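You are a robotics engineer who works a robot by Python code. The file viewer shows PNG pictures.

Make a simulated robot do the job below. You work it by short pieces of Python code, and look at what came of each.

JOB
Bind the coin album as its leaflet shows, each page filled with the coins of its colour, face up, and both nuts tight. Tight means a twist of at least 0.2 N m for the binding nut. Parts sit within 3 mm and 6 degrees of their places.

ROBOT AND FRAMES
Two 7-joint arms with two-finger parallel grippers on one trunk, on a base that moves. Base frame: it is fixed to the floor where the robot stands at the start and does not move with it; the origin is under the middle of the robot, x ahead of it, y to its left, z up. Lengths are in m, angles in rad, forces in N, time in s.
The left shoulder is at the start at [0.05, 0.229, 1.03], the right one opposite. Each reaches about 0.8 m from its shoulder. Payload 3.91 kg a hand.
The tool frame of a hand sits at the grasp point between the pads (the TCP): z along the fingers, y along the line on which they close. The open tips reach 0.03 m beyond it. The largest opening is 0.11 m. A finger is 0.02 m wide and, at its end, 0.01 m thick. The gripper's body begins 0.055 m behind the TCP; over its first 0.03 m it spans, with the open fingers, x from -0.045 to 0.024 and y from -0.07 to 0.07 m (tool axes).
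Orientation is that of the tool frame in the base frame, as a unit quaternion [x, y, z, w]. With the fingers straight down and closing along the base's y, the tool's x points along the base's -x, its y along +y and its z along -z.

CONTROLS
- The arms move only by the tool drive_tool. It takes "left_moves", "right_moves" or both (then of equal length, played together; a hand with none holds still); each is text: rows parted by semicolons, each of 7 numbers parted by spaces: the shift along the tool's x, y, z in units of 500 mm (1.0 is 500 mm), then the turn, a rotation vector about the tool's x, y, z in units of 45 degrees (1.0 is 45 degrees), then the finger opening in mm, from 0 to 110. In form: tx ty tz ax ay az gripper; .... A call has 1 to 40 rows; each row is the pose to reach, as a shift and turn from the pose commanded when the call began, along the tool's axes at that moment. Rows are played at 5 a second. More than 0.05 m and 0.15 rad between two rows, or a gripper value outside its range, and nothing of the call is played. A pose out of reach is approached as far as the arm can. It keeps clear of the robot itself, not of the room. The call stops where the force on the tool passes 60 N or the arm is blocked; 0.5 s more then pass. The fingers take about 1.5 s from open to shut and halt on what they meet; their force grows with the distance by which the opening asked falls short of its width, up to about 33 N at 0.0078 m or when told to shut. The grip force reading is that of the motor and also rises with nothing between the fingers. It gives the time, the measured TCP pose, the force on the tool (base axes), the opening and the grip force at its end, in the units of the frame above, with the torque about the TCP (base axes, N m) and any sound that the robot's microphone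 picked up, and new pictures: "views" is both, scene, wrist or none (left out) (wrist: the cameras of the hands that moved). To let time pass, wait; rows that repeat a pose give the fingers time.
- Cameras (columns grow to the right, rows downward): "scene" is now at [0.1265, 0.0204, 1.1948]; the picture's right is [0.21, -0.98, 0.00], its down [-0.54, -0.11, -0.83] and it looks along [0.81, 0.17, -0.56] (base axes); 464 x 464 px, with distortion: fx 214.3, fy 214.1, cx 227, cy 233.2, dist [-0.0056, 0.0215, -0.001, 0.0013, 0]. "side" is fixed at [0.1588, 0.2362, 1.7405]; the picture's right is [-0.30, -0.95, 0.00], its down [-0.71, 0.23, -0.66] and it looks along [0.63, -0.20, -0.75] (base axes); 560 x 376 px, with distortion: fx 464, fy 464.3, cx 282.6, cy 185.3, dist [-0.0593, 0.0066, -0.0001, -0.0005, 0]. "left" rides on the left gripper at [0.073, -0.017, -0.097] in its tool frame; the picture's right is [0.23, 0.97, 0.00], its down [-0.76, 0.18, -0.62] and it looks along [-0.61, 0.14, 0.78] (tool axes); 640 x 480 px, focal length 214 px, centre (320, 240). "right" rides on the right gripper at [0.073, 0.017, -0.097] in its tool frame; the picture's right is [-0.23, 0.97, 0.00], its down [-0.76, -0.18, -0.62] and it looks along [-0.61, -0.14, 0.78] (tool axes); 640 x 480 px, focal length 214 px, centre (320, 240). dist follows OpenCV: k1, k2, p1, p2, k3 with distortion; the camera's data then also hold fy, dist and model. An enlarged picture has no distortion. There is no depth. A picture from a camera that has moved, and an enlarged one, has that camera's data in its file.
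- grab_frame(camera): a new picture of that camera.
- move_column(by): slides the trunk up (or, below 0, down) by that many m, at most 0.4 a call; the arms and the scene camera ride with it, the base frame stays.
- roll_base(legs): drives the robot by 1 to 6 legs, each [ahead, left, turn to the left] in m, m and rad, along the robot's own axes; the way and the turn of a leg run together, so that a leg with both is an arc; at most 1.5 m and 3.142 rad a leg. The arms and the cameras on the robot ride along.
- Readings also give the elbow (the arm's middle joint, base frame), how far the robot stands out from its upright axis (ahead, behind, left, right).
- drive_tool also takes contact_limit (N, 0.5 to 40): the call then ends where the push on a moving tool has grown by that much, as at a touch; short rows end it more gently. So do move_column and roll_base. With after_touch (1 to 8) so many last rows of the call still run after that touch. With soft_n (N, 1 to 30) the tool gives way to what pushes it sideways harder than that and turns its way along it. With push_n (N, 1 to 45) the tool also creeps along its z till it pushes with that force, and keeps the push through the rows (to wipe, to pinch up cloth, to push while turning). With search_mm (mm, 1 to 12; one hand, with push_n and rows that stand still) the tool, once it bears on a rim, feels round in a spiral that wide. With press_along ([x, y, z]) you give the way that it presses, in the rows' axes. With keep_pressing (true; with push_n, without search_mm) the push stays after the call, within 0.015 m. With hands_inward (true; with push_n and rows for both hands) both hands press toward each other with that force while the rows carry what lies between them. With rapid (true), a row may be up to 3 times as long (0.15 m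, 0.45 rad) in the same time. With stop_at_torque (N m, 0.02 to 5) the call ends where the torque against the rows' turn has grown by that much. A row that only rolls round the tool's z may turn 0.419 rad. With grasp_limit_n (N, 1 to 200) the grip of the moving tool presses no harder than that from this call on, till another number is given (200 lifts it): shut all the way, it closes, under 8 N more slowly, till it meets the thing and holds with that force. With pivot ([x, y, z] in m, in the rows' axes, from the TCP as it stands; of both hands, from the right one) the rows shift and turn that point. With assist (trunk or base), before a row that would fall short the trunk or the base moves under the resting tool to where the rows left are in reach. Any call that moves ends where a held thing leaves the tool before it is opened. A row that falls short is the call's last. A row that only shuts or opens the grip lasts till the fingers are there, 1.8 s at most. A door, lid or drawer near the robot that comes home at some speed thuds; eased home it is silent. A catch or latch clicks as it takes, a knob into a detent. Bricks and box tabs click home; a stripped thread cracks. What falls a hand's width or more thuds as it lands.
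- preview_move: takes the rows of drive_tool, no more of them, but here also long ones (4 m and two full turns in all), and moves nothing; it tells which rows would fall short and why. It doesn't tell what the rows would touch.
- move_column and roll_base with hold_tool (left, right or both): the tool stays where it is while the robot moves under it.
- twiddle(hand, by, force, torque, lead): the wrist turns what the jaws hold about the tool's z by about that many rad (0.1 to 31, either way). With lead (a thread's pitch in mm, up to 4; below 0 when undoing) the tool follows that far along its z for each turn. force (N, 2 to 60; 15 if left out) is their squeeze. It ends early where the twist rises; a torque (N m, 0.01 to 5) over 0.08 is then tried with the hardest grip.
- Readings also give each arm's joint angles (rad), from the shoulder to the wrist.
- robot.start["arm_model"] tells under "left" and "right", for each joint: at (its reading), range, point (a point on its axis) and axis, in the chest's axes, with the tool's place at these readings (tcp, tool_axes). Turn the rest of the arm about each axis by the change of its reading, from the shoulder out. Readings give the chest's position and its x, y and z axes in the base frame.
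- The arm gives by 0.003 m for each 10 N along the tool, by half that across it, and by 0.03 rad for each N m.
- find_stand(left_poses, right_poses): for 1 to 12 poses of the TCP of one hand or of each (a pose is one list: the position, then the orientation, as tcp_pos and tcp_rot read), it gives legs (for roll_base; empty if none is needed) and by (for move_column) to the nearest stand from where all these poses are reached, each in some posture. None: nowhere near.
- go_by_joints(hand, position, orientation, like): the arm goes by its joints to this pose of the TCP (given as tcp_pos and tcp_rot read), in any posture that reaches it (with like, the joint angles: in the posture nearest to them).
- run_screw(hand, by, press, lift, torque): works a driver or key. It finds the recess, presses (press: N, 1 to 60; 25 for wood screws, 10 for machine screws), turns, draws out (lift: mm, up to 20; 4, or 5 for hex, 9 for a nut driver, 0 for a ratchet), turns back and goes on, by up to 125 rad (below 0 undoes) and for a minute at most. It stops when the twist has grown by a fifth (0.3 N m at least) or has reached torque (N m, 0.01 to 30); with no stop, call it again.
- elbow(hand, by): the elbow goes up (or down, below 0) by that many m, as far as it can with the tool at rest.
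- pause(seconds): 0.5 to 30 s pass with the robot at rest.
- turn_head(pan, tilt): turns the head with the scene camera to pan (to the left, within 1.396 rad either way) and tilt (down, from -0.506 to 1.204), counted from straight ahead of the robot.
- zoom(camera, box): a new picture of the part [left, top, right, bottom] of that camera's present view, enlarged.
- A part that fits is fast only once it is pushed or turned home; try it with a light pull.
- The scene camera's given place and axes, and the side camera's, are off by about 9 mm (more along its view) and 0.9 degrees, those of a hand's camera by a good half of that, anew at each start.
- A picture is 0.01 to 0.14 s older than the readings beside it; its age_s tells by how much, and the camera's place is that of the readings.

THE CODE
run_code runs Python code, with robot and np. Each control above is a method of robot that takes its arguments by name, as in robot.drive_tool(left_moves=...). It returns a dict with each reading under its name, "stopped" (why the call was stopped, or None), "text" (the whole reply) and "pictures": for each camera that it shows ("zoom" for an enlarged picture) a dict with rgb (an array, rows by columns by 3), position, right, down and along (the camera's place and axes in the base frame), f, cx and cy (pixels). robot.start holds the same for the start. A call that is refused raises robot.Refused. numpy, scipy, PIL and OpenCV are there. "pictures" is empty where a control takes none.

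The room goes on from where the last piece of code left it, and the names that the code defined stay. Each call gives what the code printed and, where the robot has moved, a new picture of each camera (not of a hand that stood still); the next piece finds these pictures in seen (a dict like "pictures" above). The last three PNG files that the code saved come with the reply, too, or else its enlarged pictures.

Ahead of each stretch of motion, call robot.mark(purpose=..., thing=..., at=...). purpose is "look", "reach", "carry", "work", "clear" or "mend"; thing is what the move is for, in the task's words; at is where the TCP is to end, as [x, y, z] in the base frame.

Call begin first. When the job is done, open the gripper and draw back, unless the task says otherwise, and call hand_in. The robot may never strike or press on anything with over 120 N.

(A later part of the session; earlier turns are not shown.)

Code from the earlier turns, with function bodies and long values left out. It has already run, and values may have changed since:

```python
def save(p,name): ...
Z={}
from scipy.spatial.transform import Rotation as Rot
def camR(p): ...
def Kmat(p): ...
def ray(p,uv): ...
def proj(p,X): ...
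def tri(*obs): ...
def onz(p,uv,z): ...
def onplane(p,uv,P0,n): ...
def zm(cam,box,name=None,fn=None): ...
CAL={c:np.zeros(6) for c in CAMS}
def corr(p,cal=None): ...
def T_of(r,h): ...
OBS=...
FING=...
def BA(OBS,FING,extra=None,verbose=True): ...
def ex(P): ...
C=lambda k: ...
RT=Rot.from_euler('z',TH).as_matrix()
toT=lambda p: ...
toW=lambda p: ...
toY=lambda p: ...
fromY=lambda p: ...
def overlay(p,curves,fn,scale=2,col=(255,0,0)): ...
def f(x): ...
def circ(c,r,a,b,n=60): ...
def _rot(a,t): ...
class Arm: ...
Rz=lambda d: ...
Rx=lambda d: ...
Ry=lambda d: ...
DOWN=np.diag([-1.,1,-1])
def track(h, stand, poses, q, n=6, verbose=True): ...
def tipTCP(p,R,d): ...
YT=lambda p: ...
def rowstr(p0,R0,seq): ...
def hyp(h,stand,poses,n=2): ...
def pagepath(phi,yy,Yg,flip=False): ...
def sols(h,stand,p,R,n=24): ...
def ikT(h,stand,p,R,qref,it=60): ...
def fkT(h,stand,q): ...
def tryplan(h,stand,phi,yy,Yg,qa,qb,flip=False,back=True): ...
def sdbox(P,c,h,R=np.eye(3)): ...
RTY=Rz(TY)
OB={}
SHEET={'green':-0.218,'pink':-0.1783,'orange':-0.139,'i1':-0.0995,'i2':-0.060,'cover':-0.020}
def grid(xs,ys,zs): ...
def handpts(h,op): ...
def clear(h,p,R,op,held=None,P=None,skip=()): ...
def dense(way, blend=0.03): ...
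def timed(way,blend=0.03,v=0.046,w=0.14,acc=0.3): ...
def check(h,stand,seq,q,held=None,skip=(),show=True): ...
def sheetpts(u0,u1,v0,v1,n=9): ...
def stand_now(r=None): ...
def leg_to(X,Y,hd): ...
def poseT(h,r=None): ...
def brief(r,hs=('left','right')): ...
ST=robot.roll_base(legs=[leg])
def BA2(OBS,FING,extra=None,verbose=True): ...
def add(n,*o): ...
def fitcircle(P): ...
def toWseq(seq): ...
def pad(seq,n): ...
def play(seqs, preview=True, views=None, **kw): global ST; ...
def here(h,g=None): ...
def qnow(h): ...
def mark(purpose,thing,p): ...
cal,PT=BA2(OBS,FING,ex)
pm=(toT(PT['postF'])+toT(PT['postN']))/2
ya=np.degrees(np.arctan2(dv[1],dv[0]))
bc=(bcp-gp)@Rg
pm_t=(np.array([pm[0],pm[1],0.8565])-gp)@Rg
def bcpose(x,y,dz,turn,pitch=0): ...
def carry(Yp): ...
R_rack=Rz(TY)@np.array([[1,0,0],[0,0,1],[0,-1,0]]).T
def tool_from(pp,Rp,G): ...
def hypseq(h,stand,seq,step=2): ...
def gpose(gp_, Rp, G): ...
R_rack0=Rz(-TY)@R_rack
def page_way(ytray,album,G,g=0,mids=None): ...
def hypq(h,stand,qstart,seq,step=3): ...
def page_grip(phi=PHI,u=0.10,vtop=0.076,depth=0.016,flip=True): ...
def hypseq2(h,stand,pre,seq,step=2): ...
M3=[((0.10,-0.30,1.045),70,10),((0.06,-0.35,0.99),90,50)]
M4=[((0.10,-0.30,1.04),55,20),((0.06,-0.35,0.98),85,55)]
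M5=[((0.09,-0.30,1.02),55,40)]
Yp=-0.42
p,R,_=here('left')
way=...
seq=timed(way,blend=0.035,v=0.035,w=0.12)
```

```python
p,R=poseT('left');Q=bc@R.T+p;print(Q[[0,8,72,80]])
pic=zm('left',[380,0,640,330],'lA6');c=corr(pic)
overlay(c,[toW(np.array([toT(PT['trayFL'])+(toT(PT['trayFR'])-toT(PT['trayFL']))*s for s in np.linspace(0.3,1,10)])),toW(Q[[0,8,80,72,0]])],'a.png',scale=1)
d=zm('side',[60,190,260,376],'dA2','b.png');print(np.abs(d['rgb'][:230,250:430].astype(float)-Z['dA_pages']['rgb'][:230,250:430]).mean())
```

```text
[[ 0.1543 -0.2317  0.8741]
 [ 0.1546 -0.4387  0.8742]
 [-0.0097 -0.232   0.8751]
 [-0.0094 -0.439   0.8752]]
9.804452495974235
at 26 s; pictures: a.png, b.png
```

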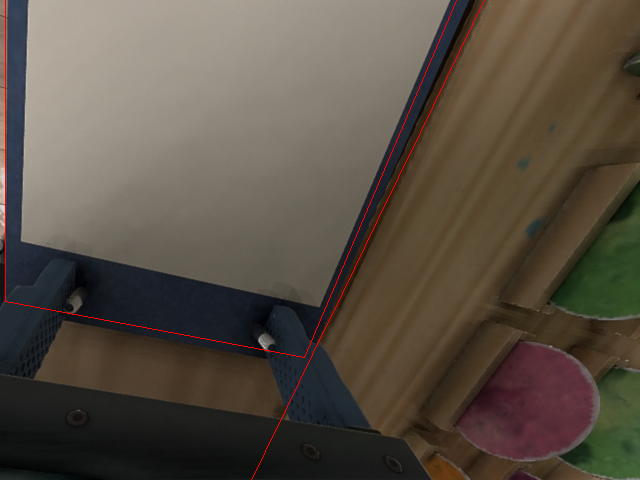

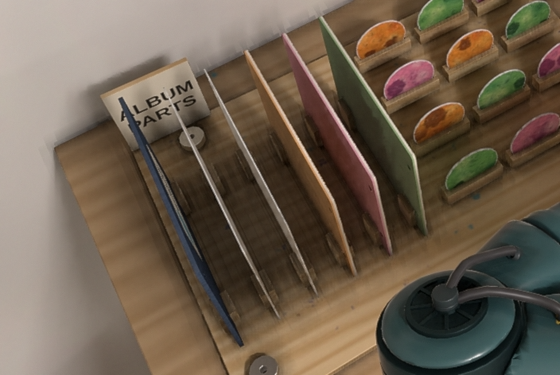

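```python
p,R,_=here('left');p=p+[-0.001,0,0]
r=play({'left':[(p-[0,0,d],R,80) for d in (0.005,0.010,0.014,0.0165,0.018,0.0195,0.021)]},contact_limit=3,views='none');brief(ST,['left'])
p,R=poseT('left');print((bc@R.T+p)[[0,8,72,80]])
```

```text
t 28.1 stopped: stopped in row 7 (left hand): the force on the tool changed by as much as was asked; the commanded pose now lies on the row's line, as far along as the tool got stand [ -0.345  -0.578 -44.404   1.204]
left T [ 0.0735 -0.4259  0.8969] z [ 0.0017  0.2571 -0.9664] w 0.0951 gf 33.1 F [-0.4  0.3  0.8] M [ 0.02 -0.13 -0.1 ] q [1.972, 1.855, -2.461, 2.414, -2.065, 1.59, 3.009] elb [ 0.02 -0.19  1.16]
>> left joints allow a turn about the tool's z of: [6.109, 0.0]
>> stopped in row 7 (left hand): the force on the tool changed by as much as was asked; the commanded pose now lies on the row's line, as far along as the tool got
[[ 0.1557 -0.2328  0.857 ]
 [ 0.1553 -0.4398  0.8571]
 [-0.0083 -0.2325  0.8569]
 [-0.0087 -0.4395  0.8569]]
at 28 s; pictures: scene, left, side
```

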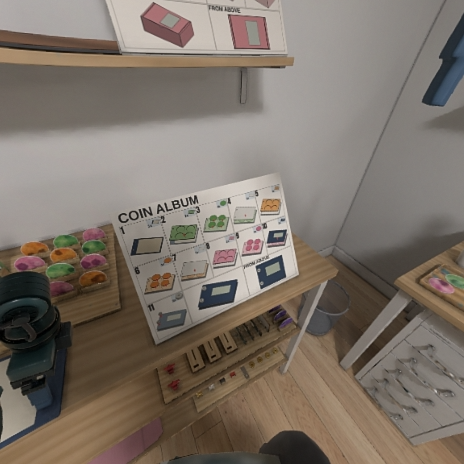

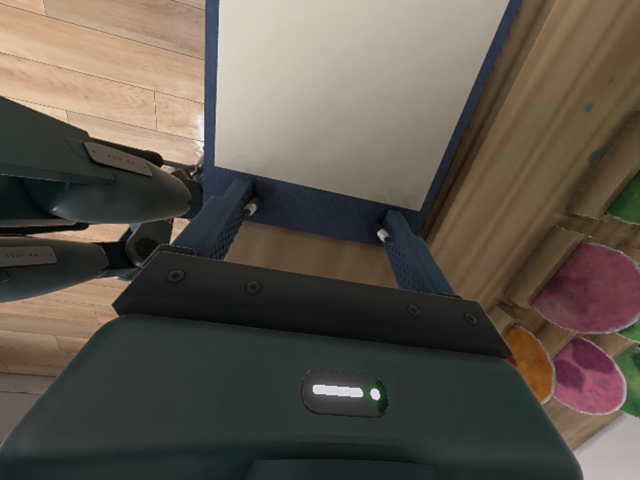

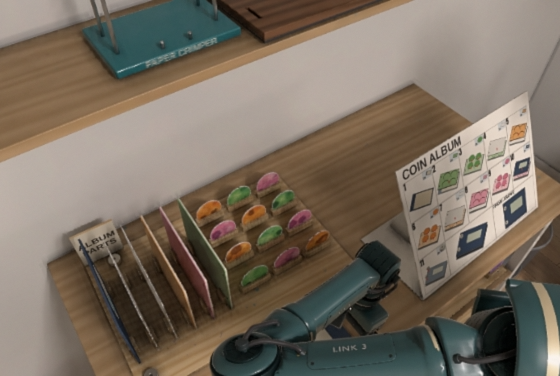

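```python
p,R,_=here('left')
pm_new=R@pm_t+p;print('posts mid',pm_new)
end=np.array([0.10,-0.40,1.02])
mark('clear','back cover',end)
way=[(p,R,110),(p+[0,0,0.05],R,110,0.7),(end,Rz(-35)@Rx(-10)@R,110)]
seq=[(p,R,110)]+timed(way,blend=0.02)
check('left',stand_now(),seq[3:],qnow('left'))
r=play({'left':seq});brief(ST,['left'])
if r is not None and not r['stopped']:
    zm('left',[120,0,520,300],'lB0','a.png')
    leg=leg_to(-0.335,-0.28,12);print(leg)
    mark('reach','green page',YT([0.17,-0.218,1.03]))
    ST=robot.roll_base(legs=[leg]);brief(ST)
    ST=robot.turn_head(pan=-0.33,tilt=0.68)
```

```text
posts mid [ 0.0734 -0.4217  0.857 ]
7 rows; ikerr 0.0 mm; margin 0.01@1; fing 60 tray@0; body 112 leaflet@0; cam 136 green@6; wrist 113 leaflet@0; arm 115 leaflet@0 | q [ 1.48  2.12 -1.49  2.46 -1.61  1.58  2.07]
t 31.6 stopped: None stand [ -0.345  -0.578 -44.399   1.2  ]
left T [ 0.097  -0.3978  1.0195] z [ 0.0526  0.07   -0.9962] w 0.11 gf 0.0 F [0.3 0.5 0.2] M [0.   0.01 0.03] q [1.733, 2.129, -1.634, 2.468, -1.642, 1.723, 2.068] elb [-0.06 -0.15  1.18]
>> left joints allow a turn about the tool's z of: [5.061, -0.873]
[-0.07702278142143956, 0.3010857155374148, 0.9843462398628635]
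t 35.2 stopped: None stand [-0.333 -0.276 11.513  1.2  ]
left T [-0.2333  0.192   1.0191] z [-0.03    0.0785 -0.9965] w 0.11 gf 0.1 F [ 0.5 -0.4 -0.2] M [0.   0.   0.04] q [1.731, 2.126, -1.635, 2.466, -1.642, 1.721, 2.068] elb [-0.52  0.2   1.18]
right T [ 0.0792 -0.3362  1.3513] z [ 0.  0. -1.] w 0.11 gf 0.0 F [ 0.4 -0.3  0.6] M [-0.   -0.04  0.02] q [2.382, 0.515, -1.609, 1.41, -0.888, 2.012, -2.101] elb [-0.02 -0.58  1.4 ]
at 37 s; pictures: scene, right, left, side, a.png
```

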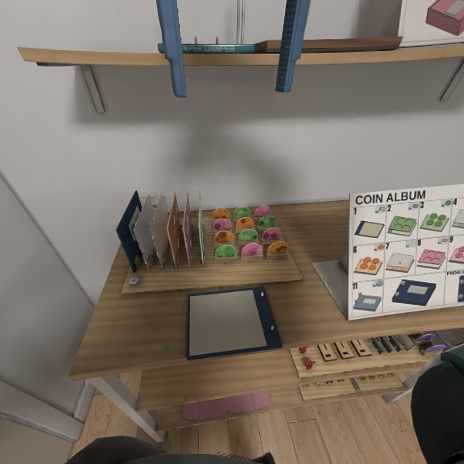

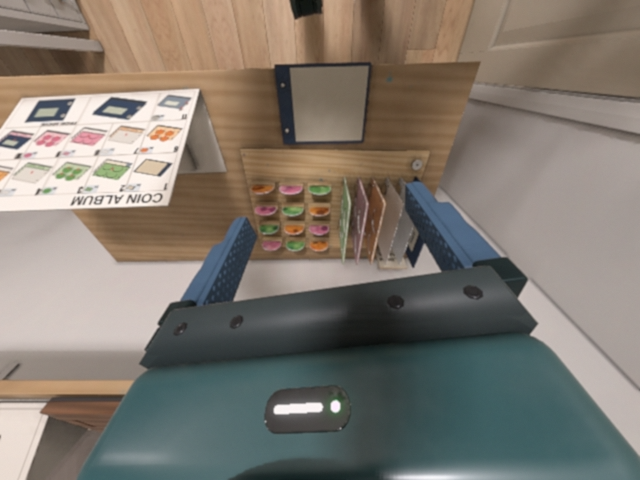

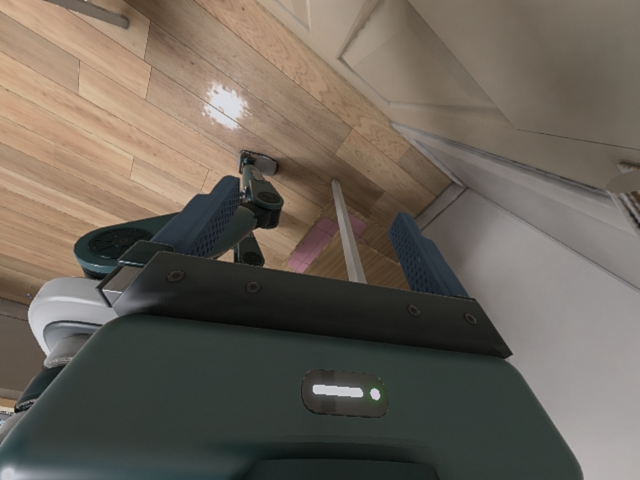

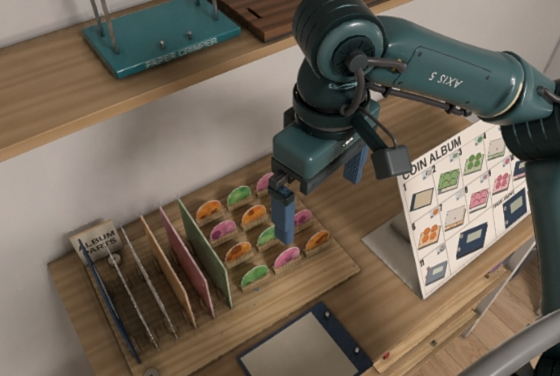

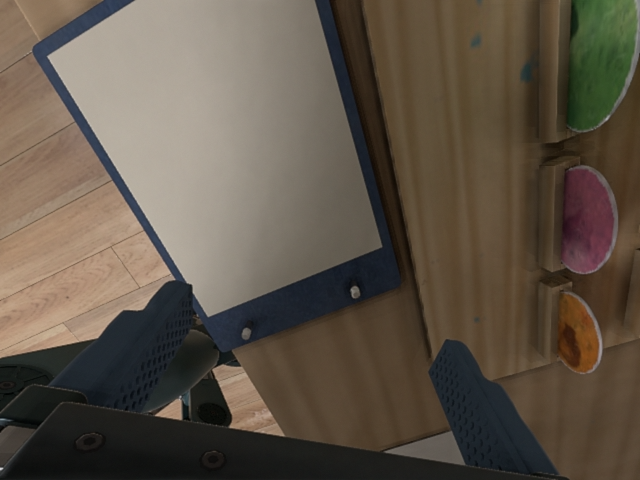

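```python
for k in ['scene','left','right','side']:
    Z['B_'+k]=dict(seen[k]);Z['B_'+k]['cam']=k
zm('scene',[180,270,290,380],'sB_alb','a.png')
zm('right',[255,52,385,150],'rB_alb','b.png')
zm('side',[230,290,380,376],'dB_alb','c.png')
```

```text
at 37 s; pictures: a.png, b.png, c.png
```

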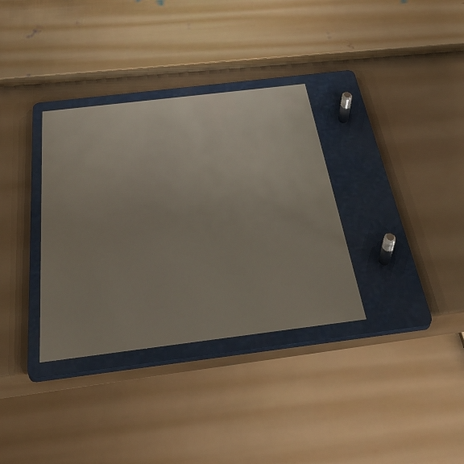

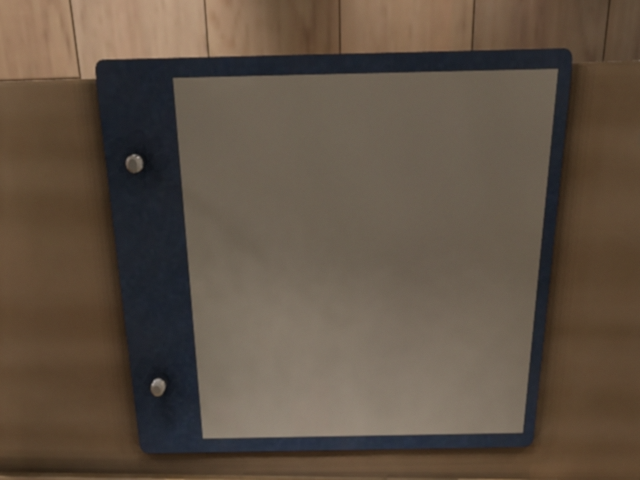

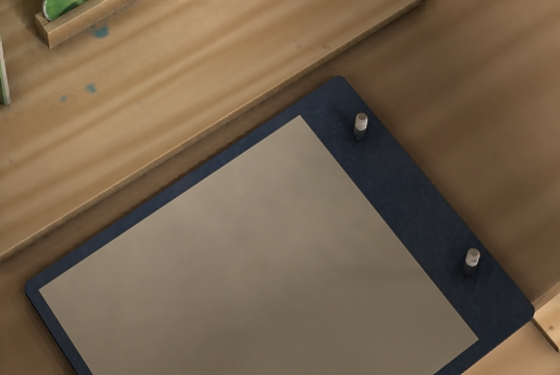

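```python
zm('scene',[110,180,225,295],'sB_pg','a.png')
zm('right',[235,140,440,285],'rB_tray','b.png')
zm('scene',[200,190,310,300],'sB_coin','c.png')
```

```text
at 37 s; pictures: a.png, b.png, c.png
```

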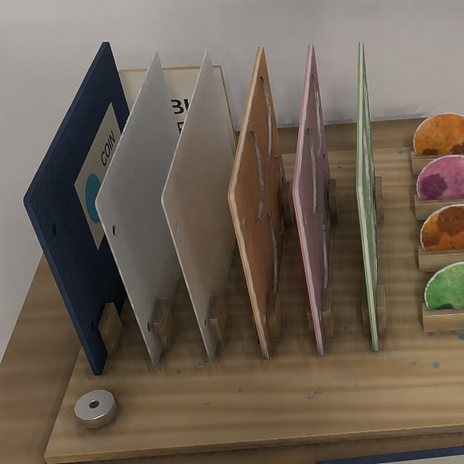

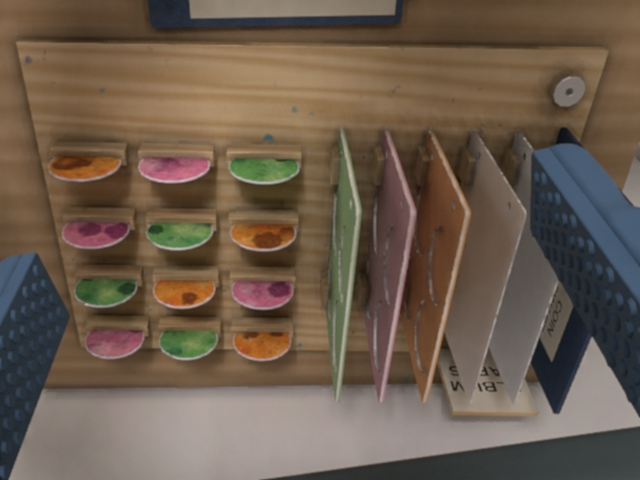

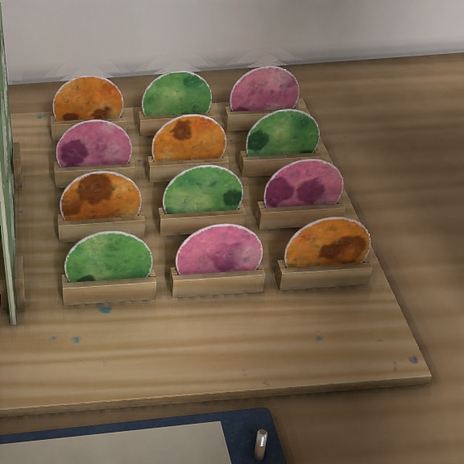

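```python
add('pA',('sB_alb',390,237),('rB_alb',134,162),('dB_alb',473,252),('lB0',246,335))
add('pB',('sB_alb',347,96),('rB_alb',157,386),('dB_alb',361,117),('lB0',355,294),('sB_coin',262,432))
add('l1',('sB_alb',366,320),('rB_alb',173,78),('dB_alb',479,340),('lB0',207,317))
add('l2',('sB_alb',305,84),('rB_alb',203,438),('dB_alb',300,115),('lB0',382,247),('sB_coin',221,422))
add('l3',('sB_alb',42,111),('rB_alb',523,433),('dB_alb',38,290))
add('l4',('sB_alb',39,362),('rB_alb',557,69),('lB0',47,57))
add('trayFR',('rB_tray',15,41),('sB_coin',431,376));add('trayFL',('rB_tray',609,48),('sB_pg',44,456));add('nut1',('rB_tray',569,91),('sB_pg',94,405))
add('spot1',('rB_tray',268,138),('sB_coin',105,310),('dB_alb',101,32),('lB0',527,71));add('spot2',('rB_tray',28,60),('sB_coin',414,360));add('spot3',('rB_tray',102,90),('sB_coin',320,339),('lB0',477,320))
add('spot4',('rB_tray',294,109),('sB_coin',76,340),('dB_alb',91,88),('lB0',476,41))
add('gFarTop',('sB_pg',361,43),('rB_tray',337,400));add('pFarTop',('sB_pg',311,44),('rB_tray',381,401));add('oFarTop',('sB_pg',261,47),('rB_tray',424,401))
add('gNearTop',('sB_pg',359,192),('rB_tray',359,207),('dA_pages',414,155));add('pNearTop',('sB_pg',296,195),('rB_tray',414,208),('dA_pages',374,177));add('oNearTop',('sB_pg',230,197),('rB_tray',469,210))
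add('i1NearTop',('sB_pg',162,199),('rB_tray',525,212));add('cFarTop',('sB_pg',107,42),('rB_tray',557,412),('dA_pages',121,98))
add('gNearBot',('sB_pg',375,350),('rB_tray',342,129))
cal,PT=BA2(OBS,FING,ex);CAL.update(cal)
for n in ['pA','pB','l1','l2','l3','l4','trayFR','trayFL','tabspot','nut1','gFarTop','gNearTop','gNearBot','pFarTop','pNearTop','oFarTop','oNearTop','i1NearTop','cFarTop']: print(n,toT(PT[n]),toY(PT[n]))
```

```text
rms 0.65946074525666 [(('trayFR', 'r0b'), [0.8, 2.5]), (('trayFR', 'r0a'), [-0.0, 2.3]), (('spot1', 's1b'), [1.9, 1.6]), (('postN', 'lA_bc'), [0.1, 2.2]), (('gNearTop', 'dA_pages'), [-0.3, 3.0]), (('pNearTop', 'dA_pages'), [-0.0, 2.2]), (('fing', 'r0b'), [2.2, 1.7]), (('fing', 'l0a'), [-0.1, -2.3]), (('fing', 'l0a'), [0.9, -2.0])]
scene [ 0.0062 -0.0023  0.0133  0.0018  0.0089  0.0039]
side [ 0.0068  0.0048  0.0051  0.0046 -0.0004 -0.0108]
left [ 0.0009  0.0018 -0.0054 -0.0024 -0.0067 -0.0019]
right [-0.0015  0.0011 -0.0037 -0.0014 -0.0064 -0.0044]
pA [ 0.0275 -0.4234  0.887 ] [-0.1363 -0.3721  0.887 ]
pB [ 0.1167 -0.4242  0.8876] [-0.0472 -0.3693  0.8876]
l1 [-0.0017 -0.4053  0.8621] [-0.1662 -0.3552  0.8621]
l2 [ 0.1468 -0.4075  0.8609] [-0.0177 -0.3515  0.8609]
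l3 [ 0.1488 -0.2386  0.8618] [-0.0224 -0.1827  0.8618]
l4 [ 0.0004 -0.2372  0.8632] [-0.1707 -0.1871  0.8632]
trayFR [ 0.1599 -0.5558  0.8654] [ 0.0012 -0.4992  0.8654]
trayFL [ 0.1798 -0.0573  0.8663] [ 0.0014 -0.0003  0.8663]
tabspot [ 0.0236 -0.1884  0.8577] [-0.1495 -0.1374  0.8577]
nut1 [ 0.2093 -0.087   0.8791] [ 0.0321 -0.0287  0.8791]
gFarTop [ 0.4385 -0.287   1.0184] [ 0.269  -0.2196  1.0184]
gNearTop [ 0.2416 -0.2785  1.0172] [ 0.072  -0.2189  1.0172]
gNearBot [ 0.2425 -0.2787  0.8686] [ 0.0728 -0.2191  0.8686]
pFarTop [ 0.4408 -0.2469  1.0183] [ 0.2697 -0.1795  1.0183]
pNearTop [ 0.2434 -0.2388  1.0176] [ 0.0721 -0.1791  1.0176]
oFarTop [ 0.4419 -0.2072  1.0183] [ 0.2693 -0.1397  1.0183]
oNearTop [ 0.2454 -0.1981  1.0182] [ 0.0725 -0.1384  1.0182]
i1NearTop [ 0.2478 -0.1569  1.019 ] [ 0.0733 -0.0971  1.019 ]
cFarTop [ 0.451  -0.0878  1.0262] [ 0.2737 -0.0201  1.0262]
at 37 s; pictures: none, as the robot has not moved
```

```python
print('door floor',[toT(onz(C('B_left'),uv,0))[:2] for uv in [(265,15),(330,67),(388,118),(452,182)]],[toT(onz(C('B_right'),uv,0))[:2] for uv in [(456,55),(472,5)]],[toT(onz(C('B_scene'),uv,0))[:2] for uv in [(78,440),(92,400)]])
o,v=ray(C('B_left'),(622,183));o=toT(o);v=RT.T@v;print([o+v*(y-o[1])/v[1] for y in (0.30,0.33,0.36)])
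SHEET.update(green=-0.2192,pink=-0.1793,orange=-0.1393,i1=-0.0993,i2=-0.0595,cover=-0.020)
for k,y in SHEET.items(): OB[k]=(YT([0.170,y,0.947 if k=='cover' else 0.9423]),(0.104 if k=='cover' else 0.0985,0.002,0.081 if k=='cover' else 0.076),RTY)
OB['handle']=((-0.1,0.34,1.02),(0.1,0.04,0.04),np.eye(3))
OB['album']=((0.074,-0.336,0.862),(0.083,0.104,0.005),np.eye(3))
def rack_o(nm): return YT([0.084,SHEET[nm],0.9423])
GF=page_grip(u=0.10,vtop=0.076,depth=0.017)
gp,Rp=tool_from(rack_o('green'),R_rack,GF)
p0,R0_,_=here('right')
wayR=[(p0,R0_,110),((0.14,-0.30,1.2),Ry(-20)@Rz(-85)@DOWN,60),(gp-Rp[:,2]*0.055,Rp,26)]
seqR=timed(wayR,blend=0.05)
check('right',stand_now(),seqR,qnow('right'))
pl,Rl,_=here('left')
Rpark=Rz(-58)@Ry(-42)@DOWN
wayL=[(pl,Rl,110),(np.array([0.0,0.0,1.07]),Rpark,110)]
seqL=timed(wayL,v=0.025,w=0.07)
check('left',stand_now(),seqL,qnow('left'))
print(robot.preview_move(right_moves=rowstr(*T_of(ST,'right'),toWseq(seqR)),left_moves=rowstr(*T_of(ST,'left'),toWseq(pad(seqL,len(seqR)))))['text'])
```

```text
door floor [array([-0.5643,  0.348 ]), array([-0.2771,  0.36  ]), array([0.0512, 0.3599]), array([0.5552, 0.333 ])] [array([-0.0328,  0.351 ]), array([-0.2072,  0.3606])] [array([0.0765, 0.3478]), array([0.2144, 0.3416])]
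[array([-0.1305,  0.3   ,  1.0285]), array([-0.0503,  0.33  ,  0.9727]), array([0.03  , 0.36  , 0.9169])]
28 rows; ikerr 0.0 mm; margin 0.03@0; fing 25 green@27; body 72 green@27; cam 94 shelf@20; wrist 119 green@27; arm 124 shelf@27 | q [ 1.77  0.44 -1.79  1.44 -1.97  1.28  1.33]
16 rows; ikerr 0.0 mm; margin 0.05@0; fing 76 handle@0; body 70 handle@0; cam 76 handle@3; wrist 108 handle@0; arm 33 lwall@13 | q [ 1.37  1.4  -1.31  2.24 -1.25  0.96  2.68]
every row is in reach
at 37 s; pictures: scene, side
```

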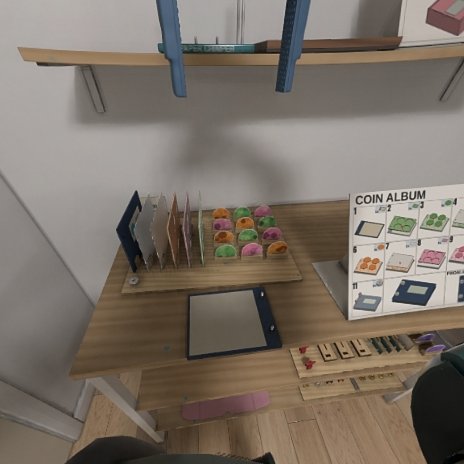

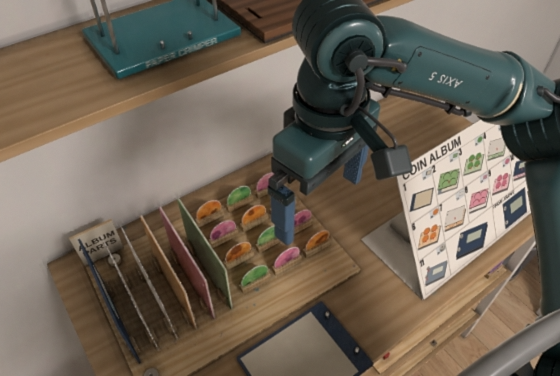

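```python
mark('reach','green page',gp)
r=play({'right':seqR,'left':seqL});brief(ST)
def tip_lines(h,op):
    p,R=poseT(h);o=op/2000
    return [toW(grid([x],[s*o],[0.03,0.10])@R.T+p) for s in (-1,1) for x in (-.01,.01)]
def sheet_outline(o,Rp,u0=-0.012,u1=0.185,v=0.076):
    return toW(np.array([[u0,-v,0],[u0,v,0],[u1,v,0],[u1,-v,0],[u0,-v,0]])@Rp.T+o)
pic=zm('right',[200,40,480,270],'rG0');c=corr(pic)
top=lambda nm:toW(np.array([[u,0.076,0] for u in np.linspace(-0.012,0.185,20)])@R_rack.T+rack_o(nm))
overlay(c,[top('green'),top('pink')],'a.png',scale=1)
```

```text
t 42.8 stopped: None stand [-0.333 -0.275 11.521  1.2  ]
left T [-0.0001  0.0008  1.0695] z [ 0.3544 -0.5647 -0.7454] w 0.11 gf 0.0 F [ 0.4  0.3 -0.2] M [0.04 0.01 0.  ] q [1.789, 1.403, -1.759, 2.243, -1.211, 0.899, 2.655] elb [-0.32  0.27  1.21]
right T [ 0.3037 -0.2813  1.0708] z [ 0.5755 -0.0233 -0.8175] w 0.0256 gf 0.0 F [-1.3  0.3  0.1] M [ 0.02 -0.03 -0.01] q [2.042, 0.33, -2.206, 1.45, -1.691, 1.018, 1.419] elb [ 0.05 -0.52  1.33]
>> left joints allow a turn about the tool's z of: [5.585, -0.349]
>> right joints allow a turn about the tool's z of: [1.571, -4.363]
at 43 s; pictures: scene, right, left, side, a.png
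```

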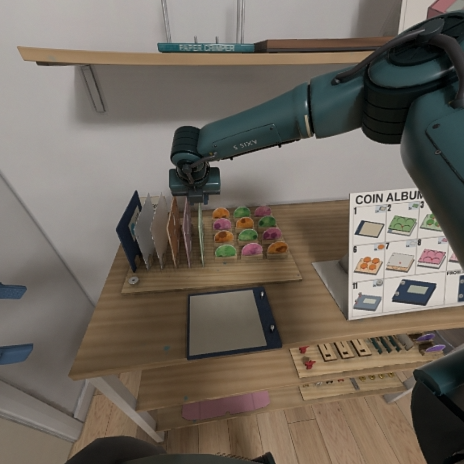

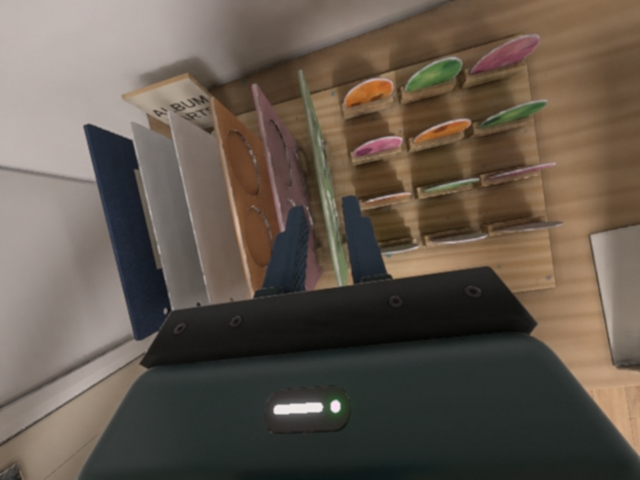

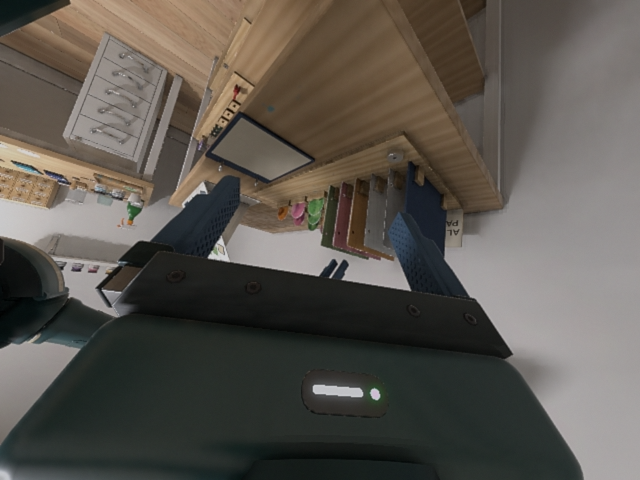

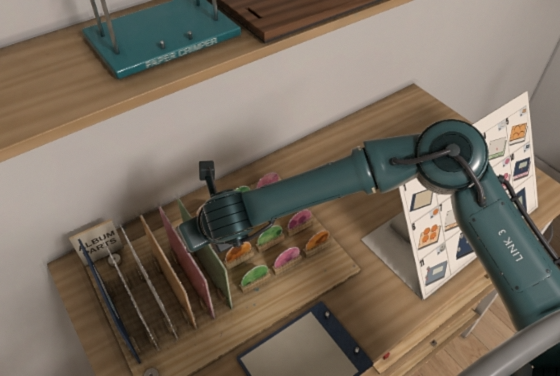

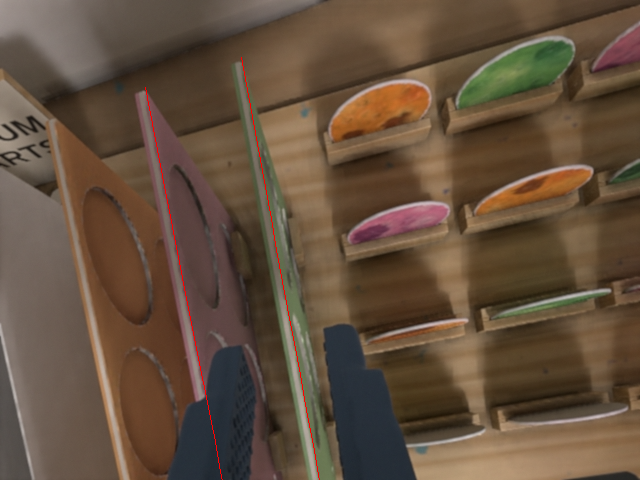

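```python
c=C('rG0')
for uv in [(238,64),(274,260),(311,470)]: print('green',toY(onz(c,uv,1.018)))
for uv in [(141,95),(181,310)]: print('pink',toY(onz(c,uv,1.018)))
print('orange',toY(onz(c,(52,122),1.018)),toY(onz(c,(106,400),1.018)))
SHEET['green']=-0.2180
gp,Rp=tool_from(rack_o('green'),R_rack,GF)
seq=timed([here('right',26),(gp,Rp,26,0.5)])+[(gp,Rp,0)]
r=play({'right':seq},views='none');brief(ST,['right'])
pg,Rg_=poseT('right')
if not r['stopped'] and ST['right_gripper_width']<0.008:
    mark('carry','green page',(0.0,-0.32,0.89))
    r=play({'right':timed([(pg,Rg_,0),(pg+[0,0,0.048],Rg_,0,0.4)])});brief(ST,['right'])
```

```text
green [ 0.2672 -0.2175  1.018 ]
green [ 0.191  -0.2173  1.018 ]
green [ 0.1057 -0.2165  1.018 ]
pink [ 0.2668 -0.1768  1.018 ]
pink [ 0.1799 -0.1758  1.018 ]
orange [ 0.2669 -0.1369  1.018 ] [ 0.1497 -0.1353  1.018 ]
t 44.7 stopped: None stand [-0.333 -0.275 11.521  1.2  ]
right T [ 0.3375 -0.2815  1.0263] z [ 0.5722 -0.0196 -0.8199] w 0.0033 gf 33.1 F [-0.  -0.3  0.1] M [-0.01  0.01 -0.04] q [1.885, 0.304, -2.168, 1.286, -1.758, 0.974, 1.349] elb [ 0.06 -0.5   1.28]
>> right joints allow a turn about the tool's z of: [1.745, -4.363]
t 45.8 stopped: None stand [-0.333 -0.275 11.521  1.2  ]
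right T [ 0.3364 -0.2836  1.0754] z [ 0.5722 -0.019  -0.8199] w 0.0032 gf 33.0 F [-0.4  0.3  0.1] M [-0.01 -0.01  0.01] q [1.957, 0.323, -2.119, 1.286, -1.691, 1.045, 1.272] elb [ 0.06 -0.51  1.3 ]
>> right joints allow a turn about the tool's z of: [1.745, -4.189]
at 46 s; pictures: scene, right, side
```

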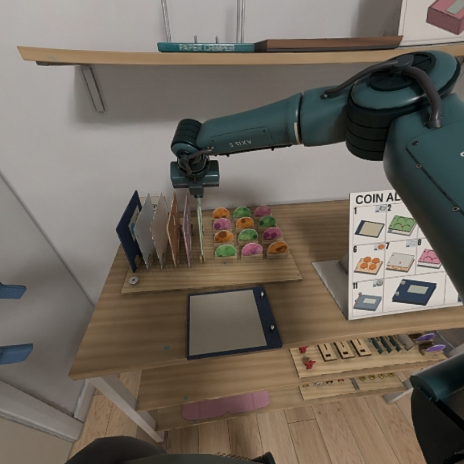

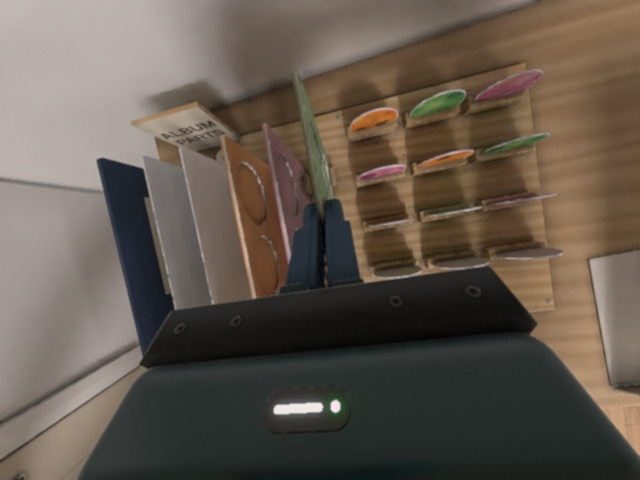

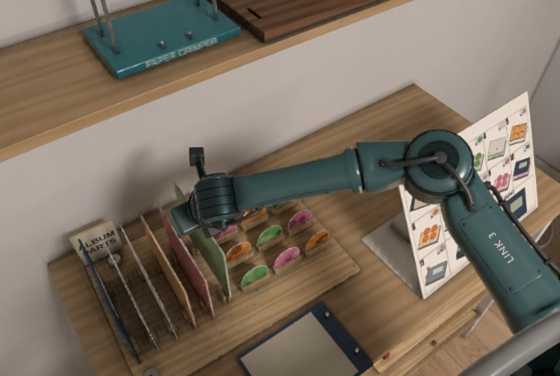

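```python
GG=(R_rack.T@(pg-rack_o('green')),R_rack.T@Rg_)   # tool in the page frame, as gripped
def album_frame():
    a,b=toT(PT['pA']),toT(PT['pB']);v=(a-b);v[2]=0;v/=np.linalg.norm(v);n=np.array([0,0,1.]);return (a+b)/2,np.c_[np.cross(v,n),v,n]
AO,AR=album_frame();print(AO,AR.T)
ZB=0.861   # top of the back cover
def swing_way(p0,R0,G,zhover,mids,g=0):
    Rf=AR;tp=np.array([AO[0],AO[1],zhover])+Rf@(G[0]+G[1][:,2]*0.03)
    W=[(p,Rz(a)@Rx(-b)@R_rack0) for p,a,b in mids]+[(tp+[0,0,0.02],Rf),(tp,Rf)]
    return [(p0,R0,g)]+[(*gpose(p,R,G),g) for p,R in W]
held=(sheetpts(-0.012,0.185,-0.076,0.076)-GG[0])@GG[1]
M3=[((0.09,-0.30,1.045),70,10),((0.05,-0.33,0.99),90,50)]
M4=[((0.09,-0.30,1.04),58,18),((0.05,-0.33,0.985),87,55)]
s0=stand_now()
for back,dy in [(0.22,0),(0.25,0),(0.22,0.03)]:
    d=-R_rack[:,0]*back+[0,dy,0];B2=(s0[0]+d[0],s0[1]+d[1],s0[2],s0[3])
    for M in (M3,M4):
        p0,R0_=poseT('right');way=swing_way(p0+d,R0_,GG,0.897,M);seq=timed(way)
        low=[(way[-1][0]-[0,0,0.022],way[-1][1],0),(way[-1][0]-[0,0,0.022]-way[-1][1][:,2]*0.04,way[-1][1],0)]
        print(back,dy,hypseq2('right',B2,[],seq+low,step=1)[:170])
        check('right',B2,seq,qnow('right'),held=held,skip=('green',))
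```

```text
[ 0.0721 -0.4238  0.8873] [[ 0.0089  1.     -0.    ]
 [-1.      0.0089  0.    ]
 [ 0.      0.      1.    ]]
0.22 0 every row is in reach
24 rows; ikerr 26.4 mm; margin 0.00@17; fing 14 album@23; body 22 album@22; cam 126 album@23; wrist 72 album@23; held 29 album@13; arm 104 album@23 | q [-0.02  0.47 -0.36  1.76 -2.43 -0.01 -1.86]
0.22 0 every row is in reach
22 rows; ikerr 50.9 mm; margin 0.00@15; fing 14 album@21; body 22 album@20; cam 126 album@21; wrist 72 album@21; held 30 album@21; arm 104 album@21 | q [-0.02  0.47 -0.36  1.76 -2.42 -0.01 -1.86]
0.25 0 every row is in reach
24 rows; ikerr 15.1 mm; margin 0.00@18; fing 14 album@23; body 22 album@22; cam 126 album@23; wrist 72 album@23; held 29 album@13; arm 104 album@23 | q [ 0.08  0.5  -0.42  1.66 -2.42 -0.04 -1.81]
0.25 0 every row is in reach
22 rows; ikerr 32.0 mm; margin 0.00@15; fing 14 album@21; body 22 album@20; cam 126 album@21; wrist 72 album@21; held 30 album@21; arm 104 album@21 | q [ 0.08  0.5  -0.42  1.66 -2.42 -0.04 -1.81]
0.22 0.03 every row is in reach
24 rows; ikerr 14.1 mm; margin 0.00@17; fing 14 album@23; body 22 album@22; cam 126 album@23; wrist 72 album@23; held 26 pink@0; arm 104 album@23 | q [-0.04  0.58 -0.37  1.76 -2.4  -0.07 -1.79]
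0.22 0.03 every row is in reach
22 rows; ikerr 30.5 mm; margin 0.00@15; fing 14 album@21; body 22 album@20; cam 126 album@21; wrist 72 album@21; held 27 pink@0; arm 104 album@21 | q [-0.04  0.58 -0.37  1.76 -2.4  -0.07 -1.79]
at 46 s; pictures: scene, side
```

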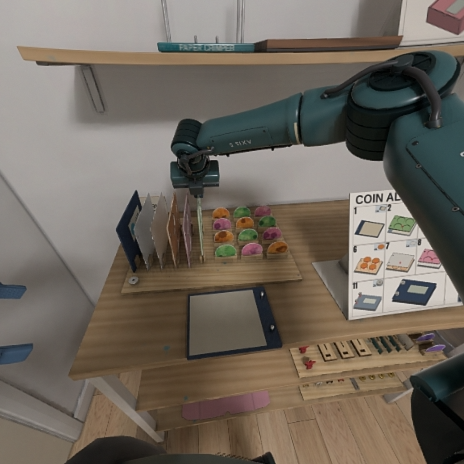

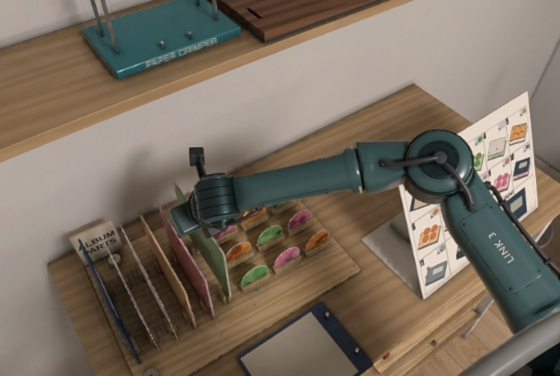

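```python
s0=stand_now()
ST=robot.roll_base(legs=[leg_to(s0[0]-0.24,s0[1]+0.002,s0[2])]);brief(ST)
if not ST['stopped']:
    zm('scene',[120,170,300,350],'sG1','a.png')
    way=swing_way(*poseT('right'),GG,0.899,M3);seq=timed(way,v=0.04,w=0.12)
    check('right',stand_now(),seq,qnow('right'),held=held,skip=('green',))
    r=play({'right':seq});brief(ST,['right'])
```

```text
t 47.9 stopped: None stand [-0.57  -0.273 11.395  1.199]
left T [-0.2361  0.0021  1.0712] z [ 0.3544 -0.5647 -0.7454] w 0.11 gf 0.1 F [-0.7 -0.1  0.7] M [-0.03  0.02  0.  ] q [1.789, 1.403, -1.759, 2.243, -1.21, 0.901, 2.655] elb [-0.56  0.27  1.21]
right T [ 0.0992 -0.2827  1.0743] z [ 0.5722 -0.0196 -0.8199] w 0.0032 gf 32.7 F [ 0.8 -0.8 -0.3] M [-0.01  0.01 -0.01] q [1.955, 0.323, -2.119, 1.286, -1.691, 1.044, 1.272] elb [-0.18 -0.51  1.3 ]
27 rows; ikerr 16.4 mm; margin 0.00@20; fing 16 album@26; body 22 album@25; cam 127 album@26; wrist 72 album@26; held 29 album@15; arm 104 album@26 | q [ 0.04  0.46 -0.38  1.71 -2.41  0.   -1.87]
t 54.2 stopped: None stand [-0.57  -0.273 11.395  1.198]
right T [-0.0117 -0.3388  0.9005] z [ 0.8249  0.5652 -0.008 ] w 0.0032 gf 33.0 F [-0.  -0.1 -1. ] M [-0.01  0.08 -0.02] q [0.042, 0.456, -0.38, 1.716, -2.878, 0.014, -1.4] elb [-0.42 -0.61  0.92]
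>> right joints allow a turn about the tool's z of: [4.887, -1.571]
at 54 s; pictures: scene, right, left, side, a.png
```

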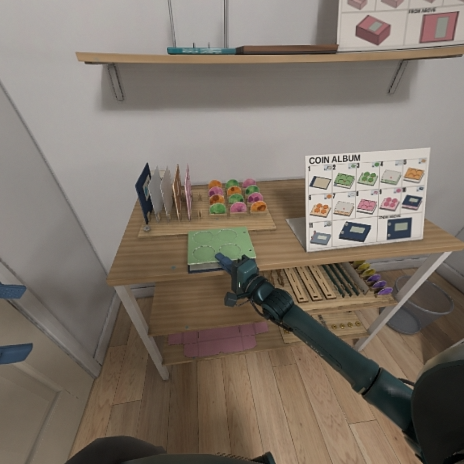

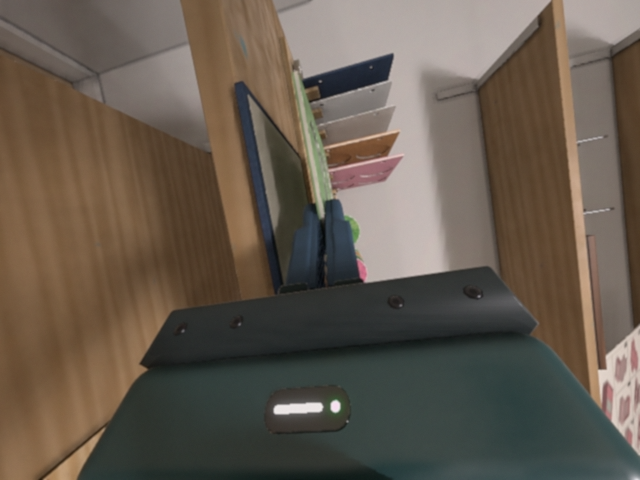

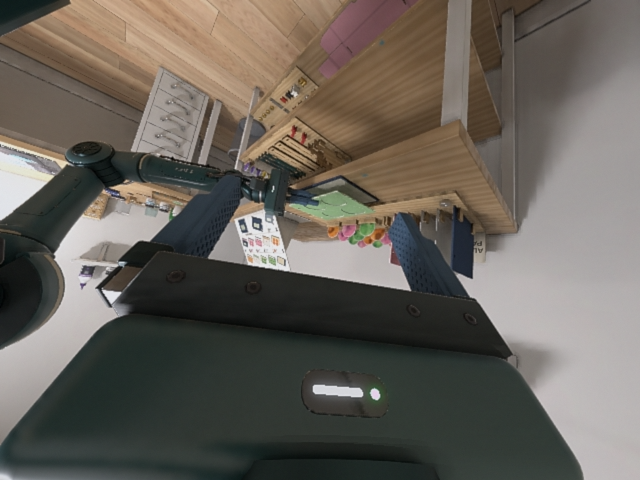

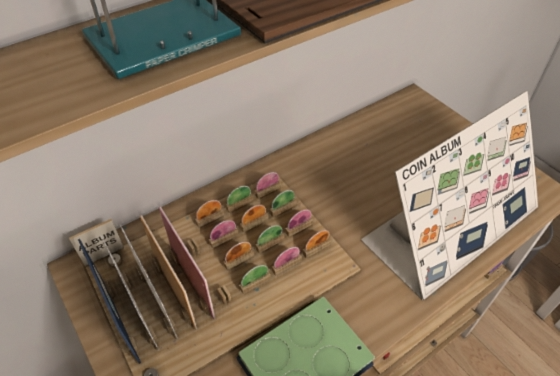

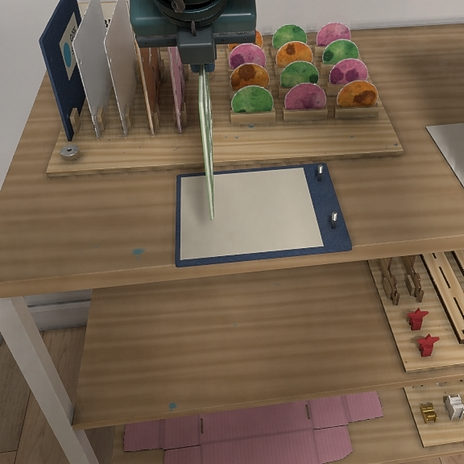

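```python
def zat(cam,Pw,w,h=None,name=None,fn=None):
    f=robot.grab_frame(camera=cam)['pictures'][cam];f['cam']=cam;u,v=proj(corr(f),Pw)[0];H,W=f['rgb'].shape[:2];h=h or w*H/W
    l=int(np.clip(u-w/2,0,W-w));t=int(np.clip(v-h/2,0,H-h))
    return zm(cam,[l,t,l+w,t+h],name,fn)
def held_frame(G,h='right'):
    p,R=poseT(h);Rp=R@G[1].T;return p-Rp@G[0],Rp
o,Rp=held_frame(GG);H=np.array([o+Rp[:,1]*0.045,o-Rp[:,1]*0.045]);print(H)
for cam,w,fn in [('side',93,'a.png'),('scene',60,'b.png'),('left',100,'c.png')]:
    pic=zat(cam,toW(o+(0.06*Rp[:,0] if cam=='left' else 0)),w,name='G_'+cam,fn=fn);print(cam,proj(corr(pic),toW(H)),proj(corr(pic),[PT['pA'],PT['pB']]))
```

```text
[[ 0.0265 -0.4231  0.9004]
 [ 0.1165 -0.4239  0.8999]]
side [[373.0493 300.9047]
 [190.8174  82.1635]] [[366.2576 315.2154]
 [188.2501  98.4817]]
scene [[261.2683 311.531 ]
 [217.3844 171.5443]] [[259.1904 334.4265]
 [216.5167 193.1279]]
left [[165.8425 230.4477]
 [305.0788 286.3415]] [[171.8209 204.3095]
 [308.5133 263.7149]]
at 54 s; pictures: a.png, b.png, c.png
```

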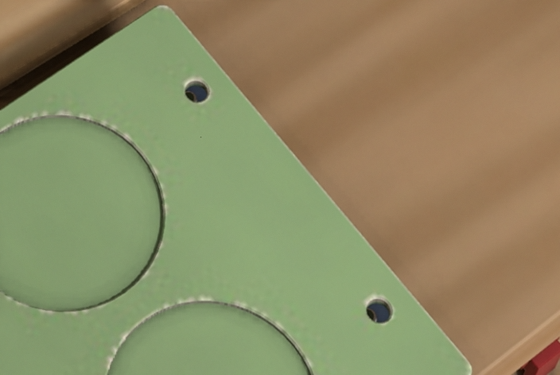

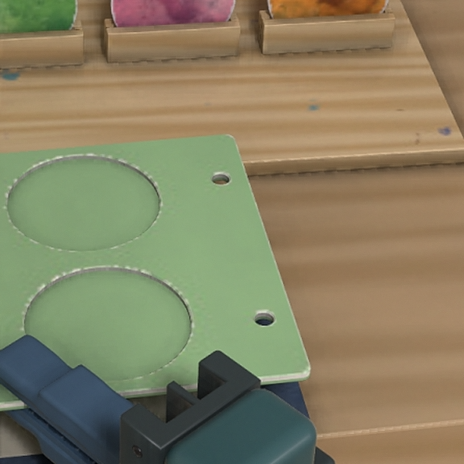

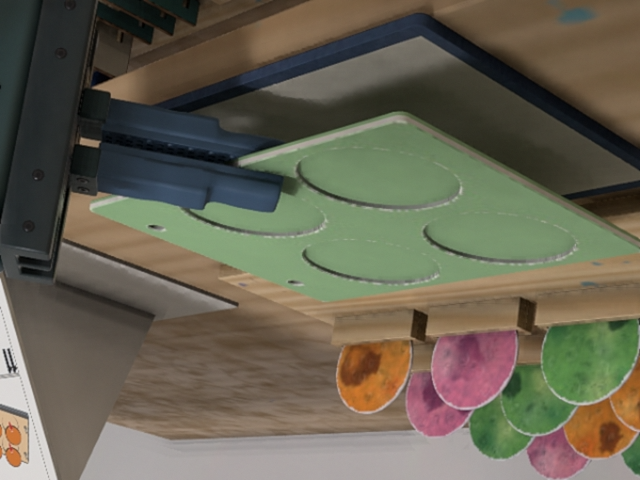

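```python
def local(k,refs):
    # camera k turned slightly so that known points fall where they are seen; refs: (picture key, world point, uv) from the same camera pose
    c=C(k);rv=[]
    for kk,P,uv in refs:
        o_,v=ray(C(kk),uv);w=(P-o_)/np.linalg.norm(P-o_);rv.append(np.cross(v,w))
    rv=np.array(rv);R=Rot.from_rotvec(rv.mean(0)).as_matrix();q=dict(c)
    for a in ('right','down','along'): q[a]=R@c[a]
    print('  ',k,'local fix mrad',np.round(rv.mean(0)*1000,1),'spread',np.round(rv.std(0)*1000,1))
    return q
side_refs=[('dB_alb',PT['pA'],(473,252)),('dB_alb',PT['pB'],(361,117))]
cs=local('G_side',side_refs)
cc=local('G_scene',[('sG1',PT['pA'],(335.5,215)),('sG1',PT['pB'],(321,168.5)),('sG1',PT['l1'],(324,246)),('sG1',PT['l2'],(303,167)),('G_scene',PT['spot3'],(313,107))])
cl=local('G_left',[('G_left',PT['l4'],(419,34))])
for nm,a,b,c in [('A',(378.5,310),(265,318),(156,227)),('B',(197,90.5),(221,178),(294,282))]:
    X,e=tri((cs,a),(cc,b),(cl,c));X2,e2=tri((cs,a),(cc,b));print(nm,toT(X),e,toT(X2),'post',toT(PT['p'+nm]))
print('hole dia',27/cs['f']*np.linalg.norm(X-cs['position']))
```

```text
G_side local fix mrad [-0.1  0.4 -0.2] spread [0.2 0.  0.1]
   G_scene local fix mrad [ 1.3 -1.6  1.3] spread [0.9 2.6 0.8]
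   G_left local fix mrad [ 2.4 -1.4  5.4] spread [0. 0. 0.]
A [ 0.0241 -0.4225  0.9002] [1.0, 0.7, 0.9] [ 0.0226 -0.4221  0.9022] post [ 0.0275 -0.4234  0.887 ]
B [ 0.1135 -0.4236  0.8996] [0.7, 0.7, 0.6] [ 0.1121 -0.4231  0.9015] post [ 0.1167 -0.4242  0.8876]
hole dia 0.009229940280935083
at 54 s; pictures: none, as the robot has not moved
```

```python
p,R=poseT('right');tgt=p+[0.0044,-0.0011,-0.008]
r=play({'right':[(p+(tgt-p)*s,R,0) for s in (0.5,1.0)]},views='none');brief(ST,['right']);print(tgt)
o,Rp=held_frame(GG)
for cam,w,fn in [('side',93,'a.png'),('scene',60,'b.png')]:
    pic=zat(cam,toW(o),w,name='G2_'+cam,fn=fn);print(cam,proj(corr(pic),[PT['pA'],PT['pB']]))
```

```text
t 55.0 stopped: None stand [-0.57  -0.273 11.395  1.198]
right T [-0.0061 -0.3389  0.8925] z [ 0.8247  0.5655 -0.0022] w 0.0032 gf 33.2 F [-0.7 -0.4 -1.4] M [ 0.01  0.05 -0.02] q [0.059, 0.457, -0.394, 1.672, -2.875, -0.021, -1.401] elb [-0.42 -0.61  0.92]
>> right joints allow a turn about the tool's z of: [5.411, -1.571]
[-0.0073 -0.3399  0.8925]
side [[384.0576 321.1154]
 [206.0501 104.3817]]
scene [[259.0596 326.5307]
 [216.4426 185.4198]]
at 55 s; pictures: scene, right, side, a.png, b.png
```

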